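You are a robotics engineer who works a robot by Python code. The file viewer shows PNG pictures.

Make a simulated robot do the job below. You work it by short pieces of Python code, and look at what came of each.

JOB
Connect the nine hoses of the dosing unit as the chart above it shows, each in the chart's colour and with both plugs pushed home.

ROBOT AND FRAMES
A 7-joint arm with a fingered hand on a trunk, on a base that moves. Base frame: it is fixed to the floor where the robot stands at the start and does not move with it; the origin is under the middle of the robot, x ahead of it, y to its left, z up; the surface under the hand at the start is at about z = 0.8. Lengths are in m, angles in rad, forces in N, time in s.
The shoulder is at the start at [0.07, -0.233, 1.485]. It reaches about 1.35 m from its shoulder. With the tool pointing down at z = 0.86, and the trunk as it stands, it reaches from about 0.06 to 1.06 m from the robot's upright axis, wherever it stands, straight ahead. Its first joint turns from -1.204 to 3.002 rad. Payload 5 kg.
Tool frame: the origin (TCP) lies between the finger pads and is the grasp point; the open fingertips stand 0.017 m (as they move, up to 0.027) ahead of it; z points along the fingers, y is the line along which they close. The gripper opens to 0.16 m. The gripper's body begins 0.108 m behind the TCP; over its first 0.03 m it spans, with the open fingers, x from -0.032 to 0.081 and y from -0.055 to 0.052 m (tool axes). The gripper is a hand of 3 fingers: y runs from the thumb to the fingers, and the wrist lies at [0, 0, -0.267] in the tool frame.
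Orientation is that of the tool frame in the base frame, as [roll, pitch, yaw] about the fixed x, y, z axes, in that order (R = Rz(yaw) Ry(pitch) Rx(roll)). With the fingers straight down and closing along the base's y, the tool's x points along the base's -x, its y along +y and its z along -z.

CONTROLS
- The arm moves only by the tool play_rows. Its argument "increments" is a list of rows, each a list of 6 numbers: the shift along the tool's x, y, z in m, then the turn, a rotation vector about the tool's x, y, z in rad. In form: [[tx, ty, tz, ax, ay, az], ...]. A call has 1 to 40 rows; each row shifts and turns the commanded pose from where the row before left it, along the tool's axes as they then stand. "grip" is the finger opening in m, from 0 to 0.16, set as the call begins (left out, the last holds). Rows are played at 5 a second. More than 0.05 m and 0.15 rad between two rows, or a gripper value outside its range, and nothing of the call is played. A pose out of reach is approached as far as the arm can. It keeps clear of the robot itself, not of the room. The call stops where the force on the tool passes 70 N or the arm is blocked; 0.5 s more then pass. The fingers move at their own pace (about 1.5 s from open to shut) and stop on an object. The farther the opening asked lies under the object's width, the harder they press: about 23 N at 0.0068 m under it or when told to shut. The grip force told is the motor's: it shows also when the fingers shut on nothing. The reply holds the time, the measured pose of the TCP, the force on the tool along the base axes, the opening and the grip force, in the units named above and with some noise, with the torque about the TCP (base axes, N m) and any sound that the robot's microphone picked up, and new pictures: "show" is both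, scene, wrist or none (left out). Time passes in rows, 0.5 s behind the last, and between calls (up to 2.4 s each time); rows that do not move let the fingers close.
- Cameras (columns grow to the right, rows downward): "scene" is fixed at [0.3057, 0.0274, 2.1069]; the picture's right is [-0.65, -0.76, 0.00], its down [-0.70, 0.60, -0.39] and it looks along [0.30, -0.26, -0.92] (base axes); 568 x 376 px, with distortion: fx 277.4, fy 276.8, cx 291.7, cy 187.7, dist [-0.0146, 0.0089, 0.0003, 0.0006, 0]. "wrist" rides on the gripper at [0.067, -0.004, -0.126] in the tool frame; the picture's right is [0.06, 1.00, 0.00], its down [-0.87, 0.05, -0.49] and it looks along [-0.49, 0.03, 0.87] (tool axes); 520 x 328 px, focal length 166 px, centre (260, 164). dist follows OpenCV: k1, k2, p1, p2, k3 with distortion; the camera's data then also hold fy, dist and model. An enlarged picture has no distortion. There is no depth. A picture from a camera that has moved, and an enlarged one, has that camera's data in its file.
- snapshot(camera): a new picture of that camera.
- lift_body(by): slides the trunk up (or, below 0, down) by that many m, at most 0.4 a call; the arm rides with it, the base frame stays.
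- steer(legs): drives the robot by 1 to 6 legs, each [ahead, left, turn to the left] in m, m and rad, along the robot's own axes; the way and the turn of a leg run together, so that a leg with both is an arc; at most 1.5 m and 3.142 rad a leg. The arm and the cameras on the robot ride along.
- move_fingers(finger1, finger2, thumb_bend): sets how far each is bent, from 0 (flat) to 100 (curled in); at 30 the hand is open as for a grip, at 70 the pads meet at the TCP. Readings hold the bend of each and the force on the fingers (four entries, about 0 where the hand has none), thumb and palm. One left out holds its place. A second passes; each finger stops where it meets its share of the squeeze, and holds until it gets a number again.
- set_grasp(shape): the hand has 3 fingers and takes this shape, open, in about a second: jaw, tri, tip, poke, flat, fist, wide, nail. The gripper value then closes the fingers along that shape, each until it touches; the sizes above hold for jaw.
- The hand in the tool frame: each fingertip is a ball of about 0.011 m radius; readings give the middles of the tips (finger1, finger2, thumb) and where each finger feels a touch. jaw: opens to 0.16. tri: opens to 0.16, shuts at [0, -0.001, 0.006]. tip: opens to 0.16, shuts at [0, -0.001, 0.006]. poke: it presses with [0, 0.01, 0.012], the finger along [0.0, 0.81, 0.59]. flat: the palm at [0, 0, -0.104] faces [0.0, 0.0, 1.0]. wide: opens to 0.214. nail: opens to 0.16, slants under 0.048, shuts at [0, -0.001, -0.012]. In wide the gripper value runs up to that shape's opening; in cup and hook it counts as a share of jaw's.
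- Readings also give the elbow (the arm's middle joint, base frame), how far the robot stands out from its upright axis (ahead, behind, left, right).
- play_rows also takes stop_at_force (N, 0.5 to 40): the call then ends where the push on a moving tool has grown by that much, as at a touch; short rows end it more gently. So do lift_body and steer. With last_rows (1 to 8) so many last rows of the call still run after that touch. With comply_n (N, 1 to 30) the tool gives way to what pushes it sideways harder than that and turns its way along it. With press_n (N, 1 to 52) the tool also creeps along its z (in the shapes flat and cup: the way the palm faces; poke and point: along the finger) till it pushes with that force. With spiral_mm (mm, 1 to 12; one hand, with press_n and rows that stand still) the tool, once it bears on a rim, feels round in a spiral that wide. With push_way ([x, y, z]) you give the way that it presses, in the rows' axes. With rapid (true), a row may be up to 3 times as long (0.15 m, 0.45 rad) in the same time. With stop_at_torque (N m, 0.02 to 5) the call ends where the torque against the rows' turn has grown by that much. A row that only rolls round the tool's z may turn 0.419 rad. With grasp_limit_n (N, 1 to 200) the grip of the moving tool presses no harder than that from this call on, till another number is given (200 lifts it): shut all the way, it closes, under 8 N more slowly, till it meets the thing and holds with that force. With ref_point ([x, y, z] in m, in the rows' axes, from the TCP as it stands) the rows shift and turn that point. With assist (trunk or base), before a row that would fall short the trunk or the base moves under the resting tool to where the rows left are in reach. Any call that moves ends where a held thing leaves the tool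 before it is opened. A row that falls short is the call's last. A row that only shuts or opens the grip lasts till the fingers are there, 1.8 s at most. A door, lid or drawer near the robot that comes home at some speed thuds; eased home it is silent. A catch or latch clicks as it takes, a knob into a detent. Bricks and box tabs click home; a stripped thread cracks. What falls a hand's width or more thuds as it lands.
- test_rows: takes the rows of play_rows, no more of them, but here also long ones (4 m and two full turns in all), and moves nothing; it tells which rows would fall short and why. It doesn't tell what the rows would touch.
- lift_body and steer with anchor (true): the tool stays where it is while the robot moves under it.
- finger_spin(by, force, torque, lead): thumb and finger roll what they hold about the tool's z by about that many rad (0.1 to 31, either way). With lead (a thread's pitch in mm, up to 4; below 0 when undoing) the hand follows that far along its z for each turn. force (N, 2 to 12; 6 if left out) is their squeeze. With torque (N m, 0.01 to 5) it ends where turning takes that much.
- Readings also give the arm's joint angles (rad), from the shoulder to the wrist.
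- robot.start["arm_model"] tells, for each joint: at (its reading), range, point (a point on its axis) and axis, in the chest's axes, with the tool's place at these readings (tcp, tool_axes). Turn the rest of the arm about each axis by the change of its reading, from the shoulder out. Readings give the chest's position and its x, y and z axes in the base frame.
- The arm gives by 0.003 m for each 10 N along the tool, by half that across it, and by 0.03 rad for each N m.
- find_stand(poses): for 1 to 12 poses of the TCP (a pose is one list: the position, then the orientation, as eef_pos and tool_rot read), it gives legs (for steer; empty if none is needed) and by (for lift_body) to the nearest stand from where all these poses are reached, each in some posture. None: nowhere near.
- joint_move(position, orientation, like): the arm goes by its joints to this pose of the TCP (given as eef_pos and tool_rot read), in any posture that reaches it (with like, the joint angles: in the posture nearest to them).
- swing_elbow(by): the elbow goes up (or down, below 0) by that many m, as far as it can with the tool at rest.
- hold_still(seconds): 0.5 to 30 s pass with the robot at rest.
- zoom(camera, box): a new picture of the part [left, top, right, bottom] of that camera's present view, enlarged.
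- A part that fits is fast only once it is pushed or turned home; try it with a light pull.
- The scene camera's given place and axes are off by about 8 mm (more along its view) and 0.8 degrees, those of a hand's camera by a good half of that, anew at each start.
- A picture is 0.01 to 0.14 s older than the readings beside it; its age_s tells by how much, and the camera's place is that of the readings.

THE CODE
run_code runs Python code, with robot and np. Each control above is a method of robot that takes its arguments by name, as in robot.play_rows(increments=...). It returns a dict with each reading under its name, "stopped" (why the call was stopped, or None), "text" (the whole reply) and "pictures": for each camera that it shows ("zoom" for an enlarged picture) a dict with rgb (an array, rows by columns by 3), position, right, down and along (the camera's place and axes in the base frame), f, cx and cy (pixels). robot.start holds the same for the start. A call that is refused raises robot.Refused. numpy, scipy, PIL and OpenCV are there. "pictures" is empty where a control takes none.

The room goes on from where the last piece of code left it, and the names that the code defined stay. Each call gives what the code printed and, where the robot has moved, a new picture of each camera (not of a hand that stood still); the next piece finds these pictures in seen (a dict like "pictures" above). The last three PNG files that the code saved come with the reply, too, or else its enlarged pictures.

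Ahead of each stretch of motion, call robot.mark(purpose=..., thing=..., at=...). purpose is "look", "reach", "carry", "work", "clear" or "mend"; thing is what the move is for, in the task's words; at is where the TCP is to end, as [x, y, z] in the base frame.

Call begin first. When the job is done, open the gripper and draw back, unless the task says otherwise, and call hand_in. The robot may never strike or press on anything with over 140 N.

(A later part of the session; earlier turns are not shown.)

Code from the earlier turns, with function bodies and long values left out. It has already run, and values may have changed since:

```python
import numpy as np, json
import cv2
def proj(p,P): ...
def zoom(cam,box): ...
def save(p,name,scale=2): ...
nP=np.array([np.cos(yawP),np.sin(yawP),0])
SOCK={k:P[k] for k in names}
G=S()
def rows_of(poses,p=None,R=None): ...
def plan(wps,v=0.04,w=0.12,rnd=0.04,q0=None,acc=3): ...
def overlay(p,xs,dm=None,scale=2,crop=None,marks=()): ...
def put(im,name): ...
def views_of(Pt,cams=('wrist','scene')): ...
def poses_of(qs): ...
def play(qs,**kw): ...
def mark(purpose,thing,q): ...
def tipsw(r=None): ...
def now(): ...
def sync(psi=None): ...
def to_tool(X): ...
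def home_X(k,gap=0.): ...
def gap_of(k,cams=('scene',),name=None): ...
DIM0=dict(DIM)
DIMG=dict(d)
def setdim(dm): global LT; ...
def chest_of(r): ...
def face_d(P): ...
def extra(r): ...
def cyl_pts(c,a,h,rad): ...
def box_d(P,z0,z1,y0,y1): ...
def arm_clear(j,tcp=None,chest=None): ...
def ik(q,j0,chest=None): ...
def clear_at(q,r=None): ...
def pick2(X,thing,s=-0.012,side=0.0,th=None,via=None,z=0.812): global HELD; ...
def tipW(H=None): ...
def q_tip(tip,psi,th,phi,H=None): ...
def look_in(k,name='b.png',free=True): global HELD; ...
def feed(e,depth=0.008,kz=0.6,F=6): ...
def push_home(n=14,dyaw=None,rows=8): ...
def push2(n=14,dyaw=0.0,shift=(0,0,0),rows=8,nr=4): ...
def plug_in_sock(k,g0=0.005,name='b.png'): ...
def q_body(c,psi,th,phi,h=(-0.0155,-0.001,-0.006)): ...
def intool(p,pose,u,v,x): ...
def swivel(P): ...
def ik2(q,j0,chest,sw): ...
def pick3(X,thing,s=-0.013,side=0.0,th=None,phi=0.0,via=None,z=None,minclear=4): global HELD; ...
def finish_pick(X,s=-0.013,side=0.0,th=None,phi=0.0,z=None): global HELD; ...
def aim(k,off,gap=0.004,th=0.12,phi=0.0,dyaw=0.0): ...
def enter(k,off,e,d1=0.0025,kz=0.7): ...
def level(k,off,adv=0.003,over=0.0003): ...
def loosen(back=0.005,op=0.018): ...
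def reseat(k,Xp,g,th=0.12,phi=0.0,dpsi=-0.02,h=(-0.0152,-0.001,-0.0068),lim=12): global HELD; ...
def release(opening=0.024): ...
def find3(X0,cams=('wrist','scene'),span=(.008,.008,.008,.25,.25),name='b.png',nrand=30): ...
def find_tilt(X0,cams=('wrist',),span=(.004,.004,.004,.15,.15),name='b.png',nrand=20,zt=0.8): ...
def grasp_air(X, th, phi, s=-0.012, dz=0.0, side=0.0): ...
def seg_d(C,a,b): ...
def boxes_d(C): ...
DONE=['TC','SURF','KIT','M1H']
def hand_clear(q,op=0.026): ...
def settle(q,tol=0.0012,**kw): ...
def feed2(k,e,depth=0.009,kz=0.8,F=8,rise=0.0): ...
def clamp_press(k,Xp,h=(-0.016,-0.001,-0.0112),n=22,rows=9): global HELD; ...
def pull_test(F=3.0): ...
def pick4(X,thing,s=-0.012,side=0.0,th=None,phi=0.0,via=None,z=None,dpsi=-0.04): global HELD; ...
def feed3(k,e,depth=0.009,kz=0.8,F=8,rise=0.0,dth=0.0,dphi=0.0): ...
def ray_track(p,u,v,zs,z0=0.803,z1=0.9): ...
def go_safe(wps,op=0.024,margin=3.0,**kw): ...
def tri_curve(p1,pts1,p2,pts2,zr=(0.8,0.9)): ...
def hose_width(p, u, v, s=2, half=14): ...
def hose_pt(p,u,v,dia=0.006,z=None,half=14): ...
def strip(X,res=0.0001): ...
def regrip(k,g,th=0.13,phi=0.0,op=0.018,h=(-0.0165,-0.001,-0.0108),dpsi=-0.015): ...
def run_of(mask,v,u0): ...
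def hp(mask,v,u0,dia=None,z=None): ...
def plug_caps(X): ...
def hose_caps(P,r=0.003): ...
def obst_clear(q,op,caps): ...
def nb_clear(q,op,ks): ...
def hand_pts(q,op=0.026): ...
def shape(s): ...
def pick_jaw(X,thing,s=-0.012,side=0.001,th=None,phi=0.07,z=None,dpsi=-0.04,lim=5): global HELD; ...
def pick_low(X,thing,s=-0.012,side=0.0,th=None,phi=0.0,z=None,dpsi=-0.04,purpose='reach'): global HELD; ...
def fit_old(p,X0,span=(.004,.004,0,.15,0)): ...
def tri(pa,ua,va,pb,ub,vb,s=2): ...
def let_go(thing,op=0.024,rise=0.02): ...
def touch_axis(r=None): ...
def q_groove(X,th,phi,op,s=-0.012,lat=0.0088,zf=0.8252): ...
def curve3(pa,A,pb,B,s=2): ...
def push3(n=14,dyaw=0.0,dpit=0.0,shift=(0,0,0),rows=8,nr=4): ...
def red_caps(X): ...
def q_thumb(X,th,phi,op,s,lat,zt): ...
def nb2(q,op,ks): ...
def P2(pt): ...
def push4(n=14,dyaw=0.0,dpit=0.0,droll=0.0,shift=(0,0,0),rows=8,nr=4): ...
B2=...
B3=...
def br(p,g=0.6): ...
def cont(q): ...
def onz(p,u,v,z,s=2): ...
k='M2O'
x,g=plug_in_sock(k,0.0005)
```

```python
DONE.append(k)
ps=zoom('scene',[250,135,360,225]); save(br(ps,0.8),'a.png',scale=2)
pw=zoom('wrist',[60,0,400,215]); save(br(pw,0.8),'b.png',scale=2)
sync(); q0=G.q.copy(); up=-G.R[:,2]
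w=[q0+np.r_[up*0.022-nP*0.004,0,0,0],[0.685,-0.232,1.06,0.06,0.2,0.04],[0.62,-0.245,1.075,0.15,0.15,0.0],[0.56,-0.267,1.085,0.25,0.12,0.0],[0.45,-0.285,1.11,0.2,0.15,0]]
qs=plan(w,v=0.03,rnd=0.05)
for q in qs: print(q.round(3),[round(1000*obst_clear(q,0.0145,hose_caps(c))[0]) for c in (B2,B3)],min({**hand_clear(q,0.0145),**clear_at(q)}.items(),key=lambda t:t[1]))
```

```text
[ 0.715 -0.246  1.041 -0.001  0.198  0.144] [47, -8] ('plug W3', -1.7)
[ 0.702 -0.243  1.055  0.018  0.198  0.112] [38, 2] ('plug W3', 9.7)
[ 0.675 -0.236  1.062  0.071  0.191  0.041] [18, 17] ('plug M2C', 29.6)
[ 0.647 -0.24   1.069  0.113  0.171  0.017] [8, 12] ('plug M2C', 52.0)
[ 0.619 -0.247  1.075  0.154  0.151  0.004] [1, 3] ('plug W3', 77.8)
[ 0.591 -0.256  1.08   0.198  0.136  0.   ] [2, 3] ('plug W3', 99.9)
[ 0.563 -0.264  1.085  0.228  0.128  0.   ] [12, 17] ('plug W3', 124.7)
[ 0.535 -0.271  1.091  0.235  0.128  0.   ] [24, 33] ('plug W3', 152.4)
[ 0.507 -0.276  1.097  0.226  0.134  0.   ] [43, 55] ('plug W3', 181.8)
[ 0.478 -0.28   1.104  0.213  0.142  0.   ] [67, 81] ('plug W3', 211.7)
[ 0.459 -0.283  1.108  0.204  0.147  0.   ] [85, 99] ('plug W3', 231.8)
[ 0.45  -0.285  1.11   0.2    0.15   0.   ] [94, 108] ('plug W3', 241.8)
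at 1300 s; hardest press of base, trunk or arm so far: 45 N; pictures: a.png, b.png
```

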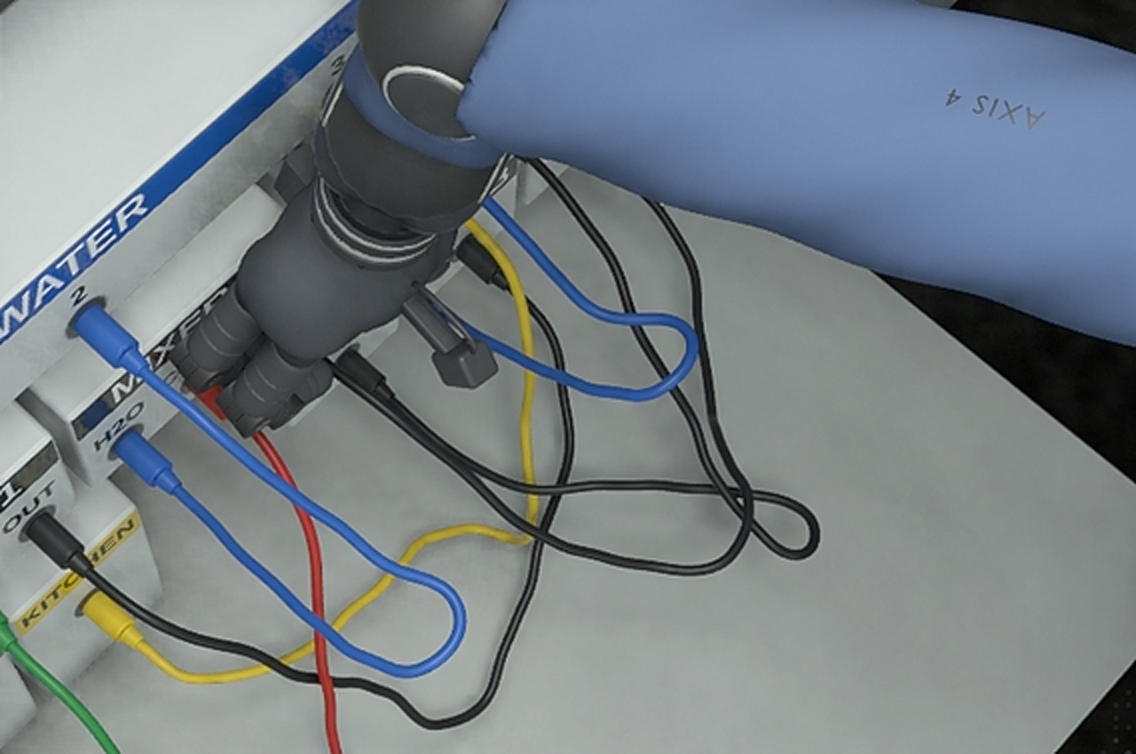

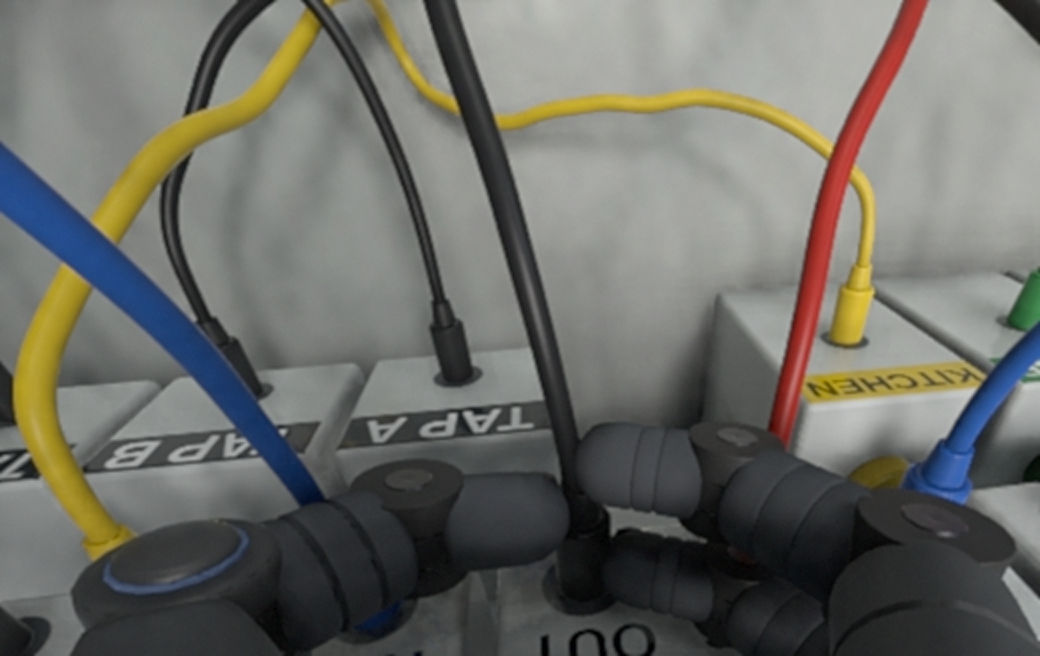

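```python
w=[q0+np.r_[up*0.020-nP*0.006,0,0,-0.02],[0.685,-0.232,1.058,0.06,0.2,0.04],[0.62,-0.246,1.072,0.15,0.15,0.0],[0.56,-0.267,1.085,0.25,0.12,0.0],[0.48,-0.283,1.105,0.2,0.15,0],[0.40,-0.29,1.14,0.1,0.25,0]]
mark('clear','black hose plug in M2O',np.array(w[-1]))
release(0.0145)
qs=plan(w,v=0.03,rnd=0.05); i=int(np.argmax(qs[:,0]<0.50))+1
t=robot.test_rows(increments=rows_of(poses_of(qs)))['text']; print(t[:100])
r=play(qs[:i]); extra(r); tipsw()
if not r['stopped'] and np.linalg.norm(r['wrist_force'])<2.5:
    r=play(qs[i:],grip=0.09,grasp_limit_n=200); extra(r); tipsw()
ps=zoom('scene',[190,135,360,260]); save(br(ps,0.8),'a.png',scale=2)
```

```text
every row is in reach
fingertips at the last pose, as now bent (base frame): [[0.382, -0.271, 1.135]
t 1305.4 pos [0.4799, -0.2795, 1.0945] F [0.1, 0.3, -0.3] open 0.0151 ff 0.0 stop None j [1.569, 1.21, -1.735, 1.962, -1.285, -0.157, 0.532]
   pinch [ 0.478  -0.2798  1.1063  0.1925  0.161  -0.0065] off mm [-2.3  2.  -0.4] rot mrad [-5.9 -3.7 -1.5]
  F [0.1, 0.3, -0.3] forces [0.0, 0.0, 0.0] ff 0.0 tips [[0.0145, 0.0186, -0.0122], [-0.015, 0.0175, -0.0108], [-0.0002, -0.0187, -0.0129]] 
  world [[0.4604, -0.2643, 1.1041], [0.4894, -0.2597, 1.1075], [0.4816, -0.2981, 1.1074]] touch [] t 1305.4
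t 1306.7 pos [0.3996, -0.2885, 1.1289] F [0.0, 1.0, -0.2] open 0.0892 ff 0.1 stop None j [1.571, 1.382, -1.686, 2.196, -1.29, -0.232, 0.677]
   pinch [ 0.3967 -0.2888  1.1405  0.0974  0.247  -0.0006] off mm [-3.4  1.2  0.5] rot mrad [-0.9  2.9 -2.6]
  F [0.0, 1.0, -0.2] forces [0.0, 0.1, 0.1] ff 0.1 tips [[0.015, 0.0551, 0.0059], [-0.0148, 0.0555, 0.0067], [0.0001, -0.0572, 0.005]] 
  world [[0.3812, -0.2349, 1.1195], [0.4101, -0.2317, 1.126], [0.4063, -0.3453, 1.1241]] touch [] t 1306.7
at 1307 s; hardest press of base, trunk or arm so far: 45 N; pictures: scene, wrist, a.png
```

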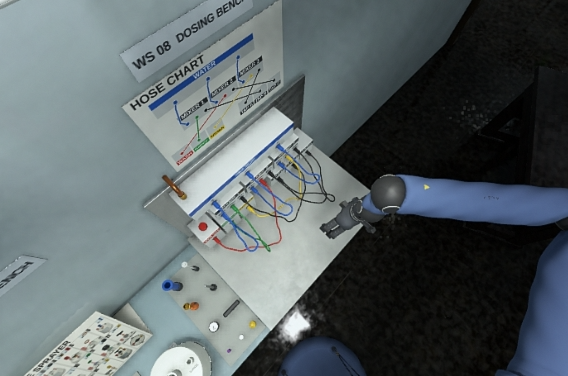

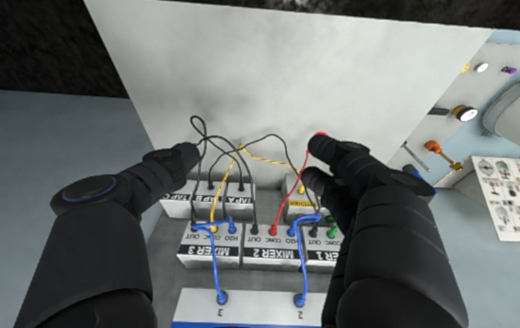

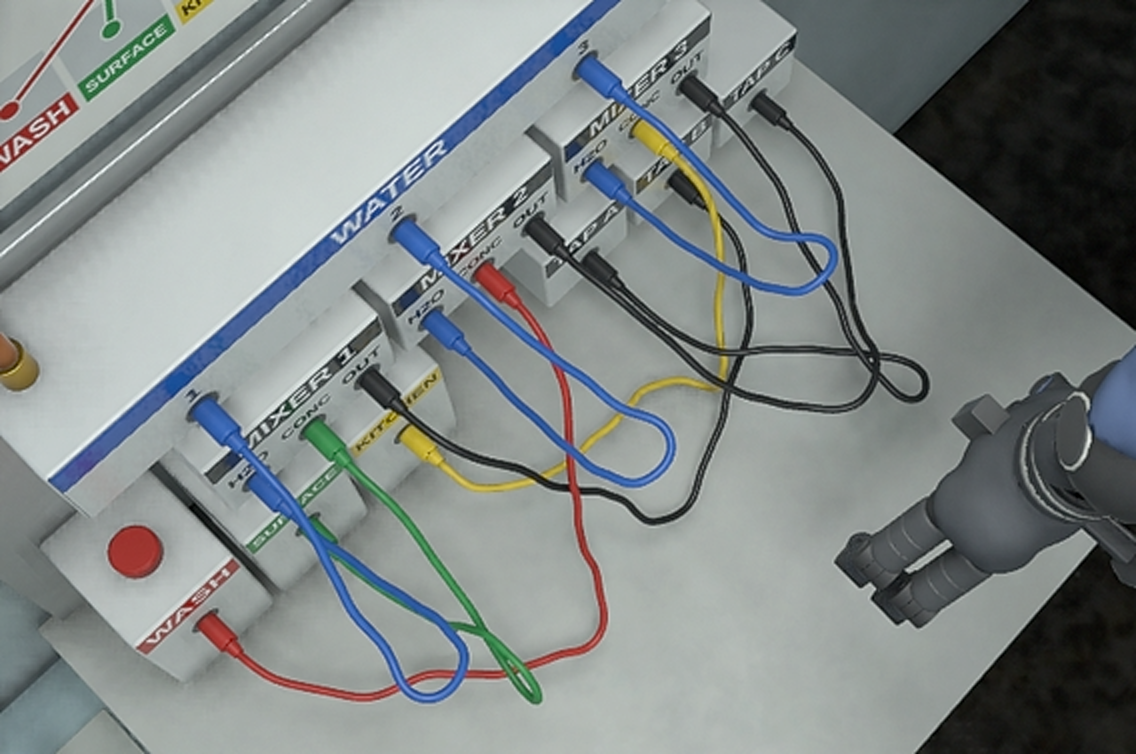

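```python
order=['W1','W2','W3','M1H','M1C','M1O','M2H','M2C','M2O','M3H','M3C','M3O','WASH','SURF','KIT','TA','TB','TC']
ims=[]
for kk in order:
    setdim(DIMG if kk in('M1C','SURF') else DIM0)
    g,im=gap_of(kk)
    V=views_of(home_X(kk)[:3],('scene',))[0]; u,v=proj(V,SOCK[kk]-nP*0.008)*5; u,v=int(u),int(v)
    big=np.pad(cv2.resize(br(V,0.75),None,fx=5,fy=5,interpolation=cv2.INTER_CUBIC),((200,200),(200,200),(0,0)))
    t=np.ascontiguousarray(big[v+200-130:v+200+130,u+200-130:u+200+130]); cv2.putText(t,'%s %.1f'%(kk,g*1000),(4,20),cv2.FONT_HERSHEY_SIMPLEX,0.65,(255,0,255),2); ims.append(t)
setdim(DIM0)
put(np.vstack([np.hstack(ims[i:i+6]) for i in(0,6,12)]),'a.png')
pc=zoom('scene',[115,0,300,180]); save(br(pc,0.9),'b.png',scale=2)
```

```text
W1 gap 0.7 mm yaw -0.020 pitch 0.006 score 0.93
W2 gap 0.8 mm yaw -0.009 pitch 0.002 score 0.97
W3 gap 0.7 mm yaw 0.005 pitch 0.003 score 0.98
M1H gap 0.8 mm yaw 0.016 pitch -0.000 score 0.62
M1C gap 1.1 mm yaw -0.019 pitch 0.003 score 0.90
M1O gap 0.3 mm yaw 0.003 pitch 0.003 score 0.92
M2H gap 1.0 mm yaw -0.004 pitch 0.002 score 0.97
M2C gap 0.8 mm yaw -0.030 pitch 0.008 score 0.96
M2O gap 0.1 mm yaw -0.026 pitch 0.009 score 0.88
M3H gap 0.9 mm yaw 0.013 pitch -0.003 score 0.93
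M3C gap 0.4 mm yaw -0.012 pitch 0.005 score 0.59
M3O gap 0.1 mm yaw -0.023 pitch 0.012 score 0.90
WASH gap 0.9 mm yaw 0.018 pitch 0.001 score 0.92
SURF gap -2.2 mm yaw -0.007 pitch 0.004 score 0.70
KIT gap 0.9 mm yaw 0.030 pitch -0.006 score 0.87
TA gap 0.4 mm yaw -0.005 pitch 0.002 score 0.74
TB gap -2.6 mm yaw -0.037 pitch 0.012 score 0.77
TC gap 0.6 mm yaw -0.004 pitch 0.002 score 0.90
at 1307 s; hardest press of base, trunk or arm so far: 45 N; pictures: a.png, b.png
```

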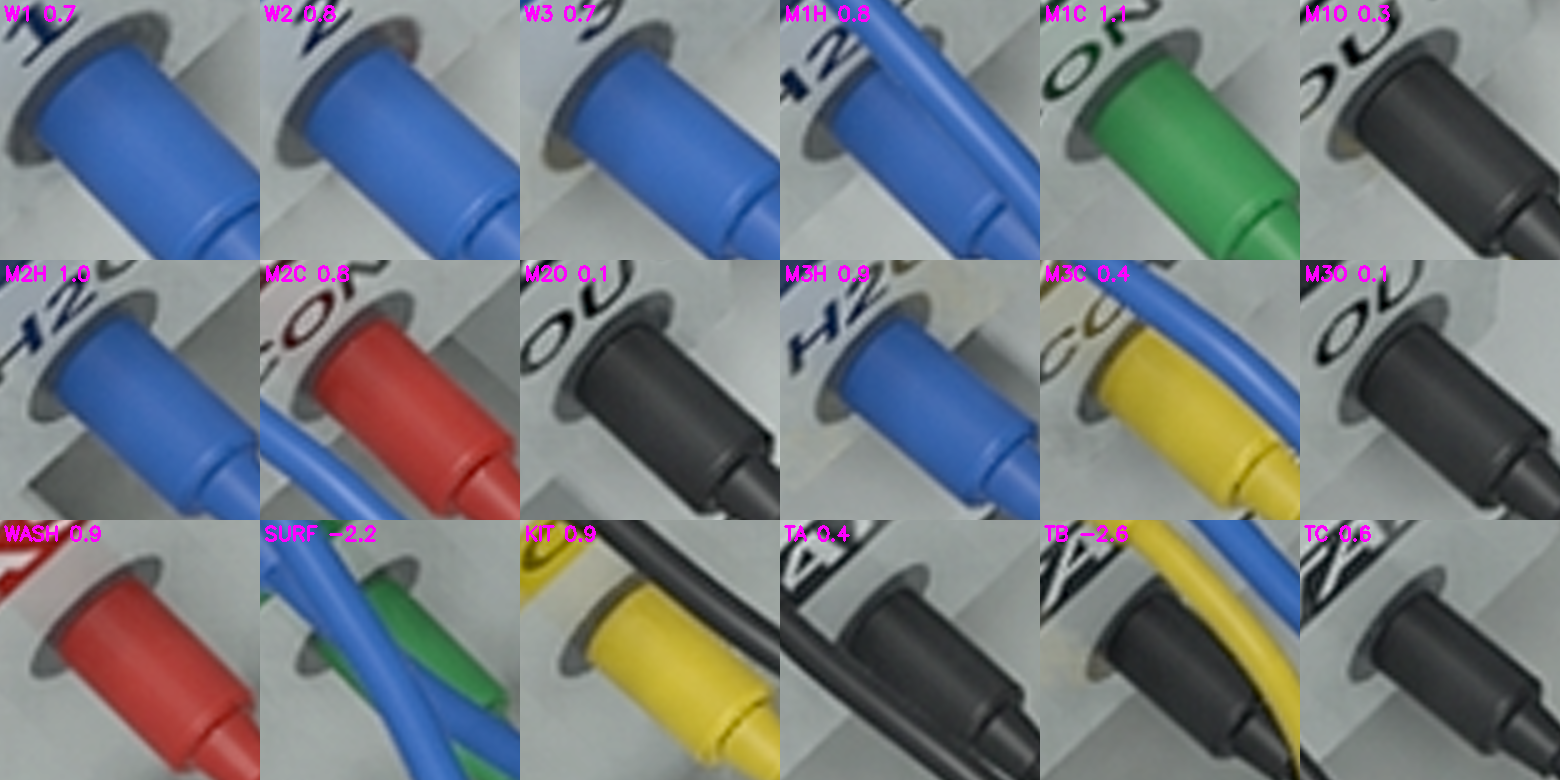

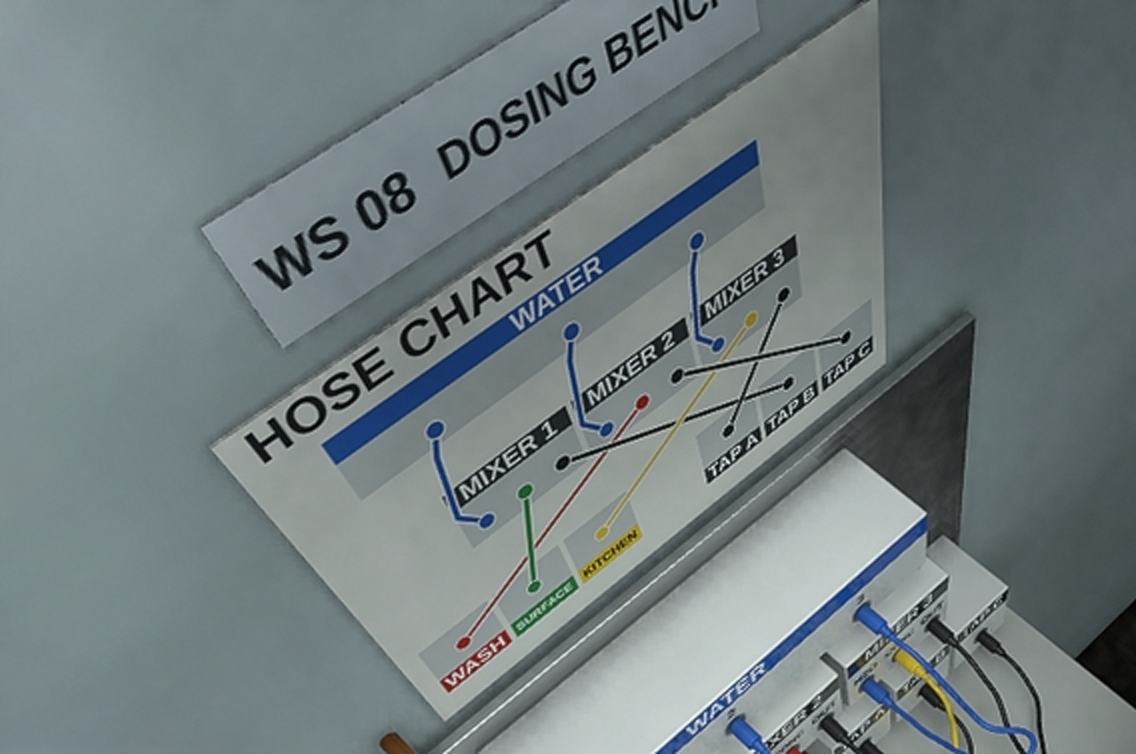

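```python
s0=robot.start['pictures']['scene']['rgb']; s1=robot.snapshot(camera='scene')['pictures']['scene']['rgb']
crop=lambda im:cv2.resize(np.ascontiguousarray(im[130:376,20:330]),None,fx=2.6,fy=2.6,interpolation=cv2.INTER_CUBIC)
put(np.hstack([crop(s0),crop(s1)]),'a.png')
pw=zoom('wrist',[188,168,258,212]); save(np.ascontiguousarray(br(pw,0.7)[::-1,::-1]),'b.png',scale=2)
tiles=[]
for kk in('SURF','WASH','M1C'):
    setdim(DIMG if kk in('M1C','SURF') else DIM0)
    V=views_of(home_X(kk)[:3],('scene',))[0]; Xh=home_X(kk,0.0009); u,v=proj(V,Xh[:3])*8; u,v=int(u),int(v)
    tiles.append(overlay(V,[Xh],scale=8)[v-250:v+250,u-250:u+250])
setdim(DIM0); put(np.hstack(tiles),'c.png')
```

```text
at 1307 s; hardest press of base, trunk or arm so far: 45 N; pictures: a.png, b.png, c.png
```

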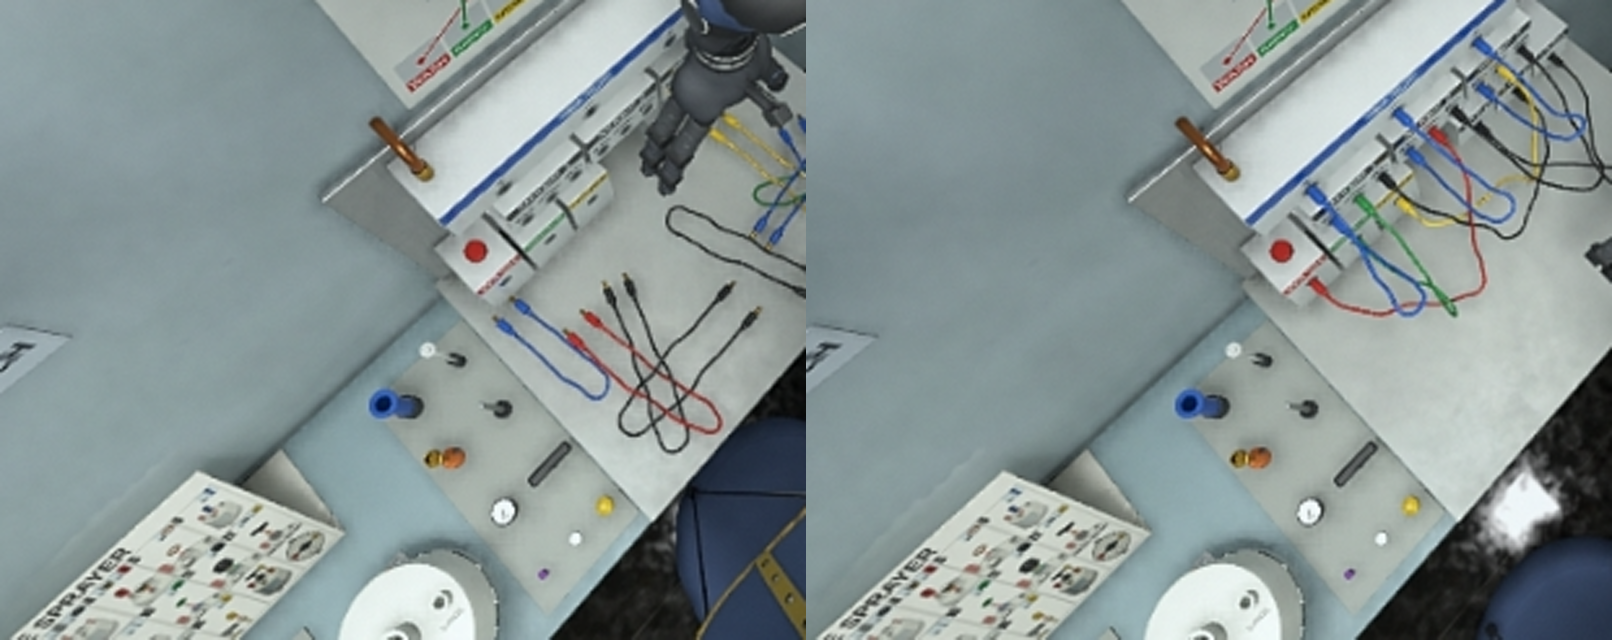

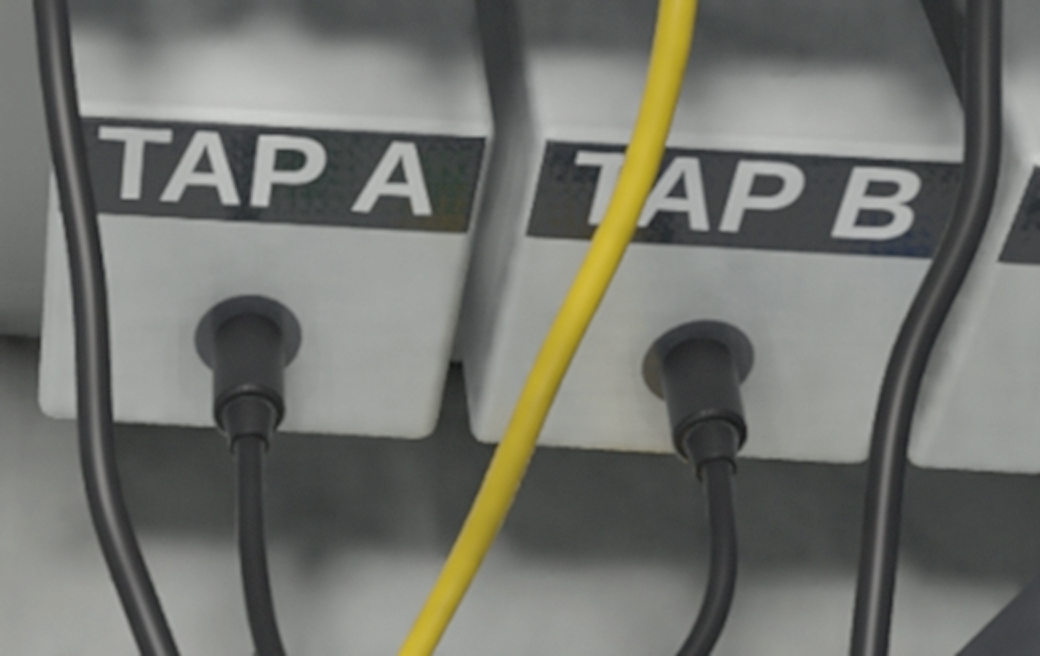

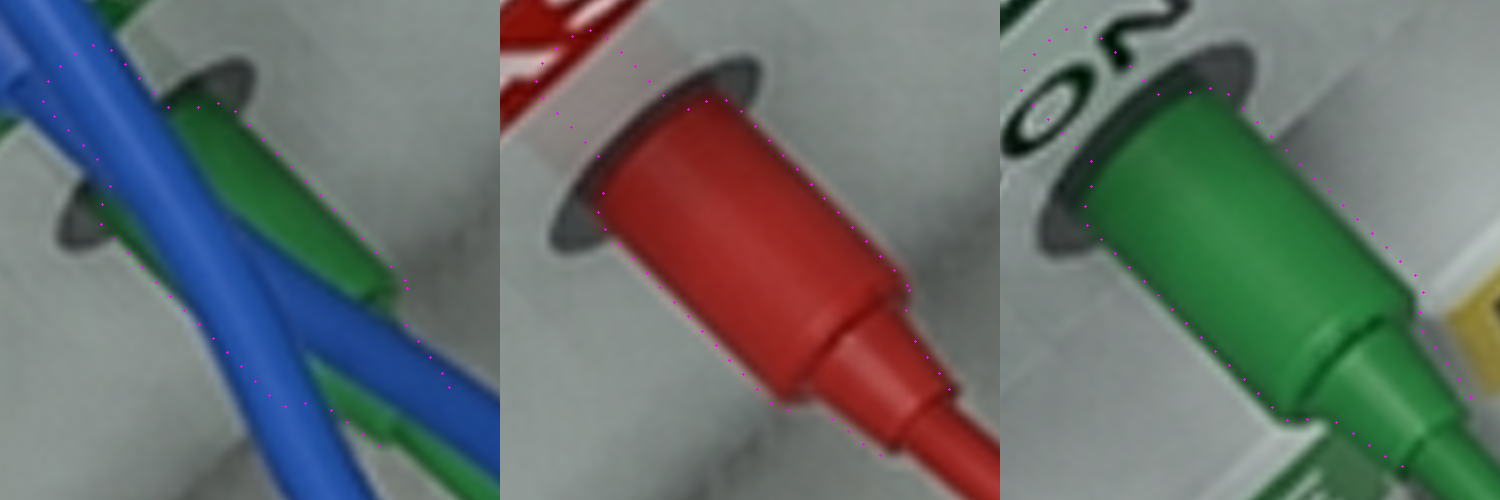

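Request:
hand_in()

```text
Handed in.
```

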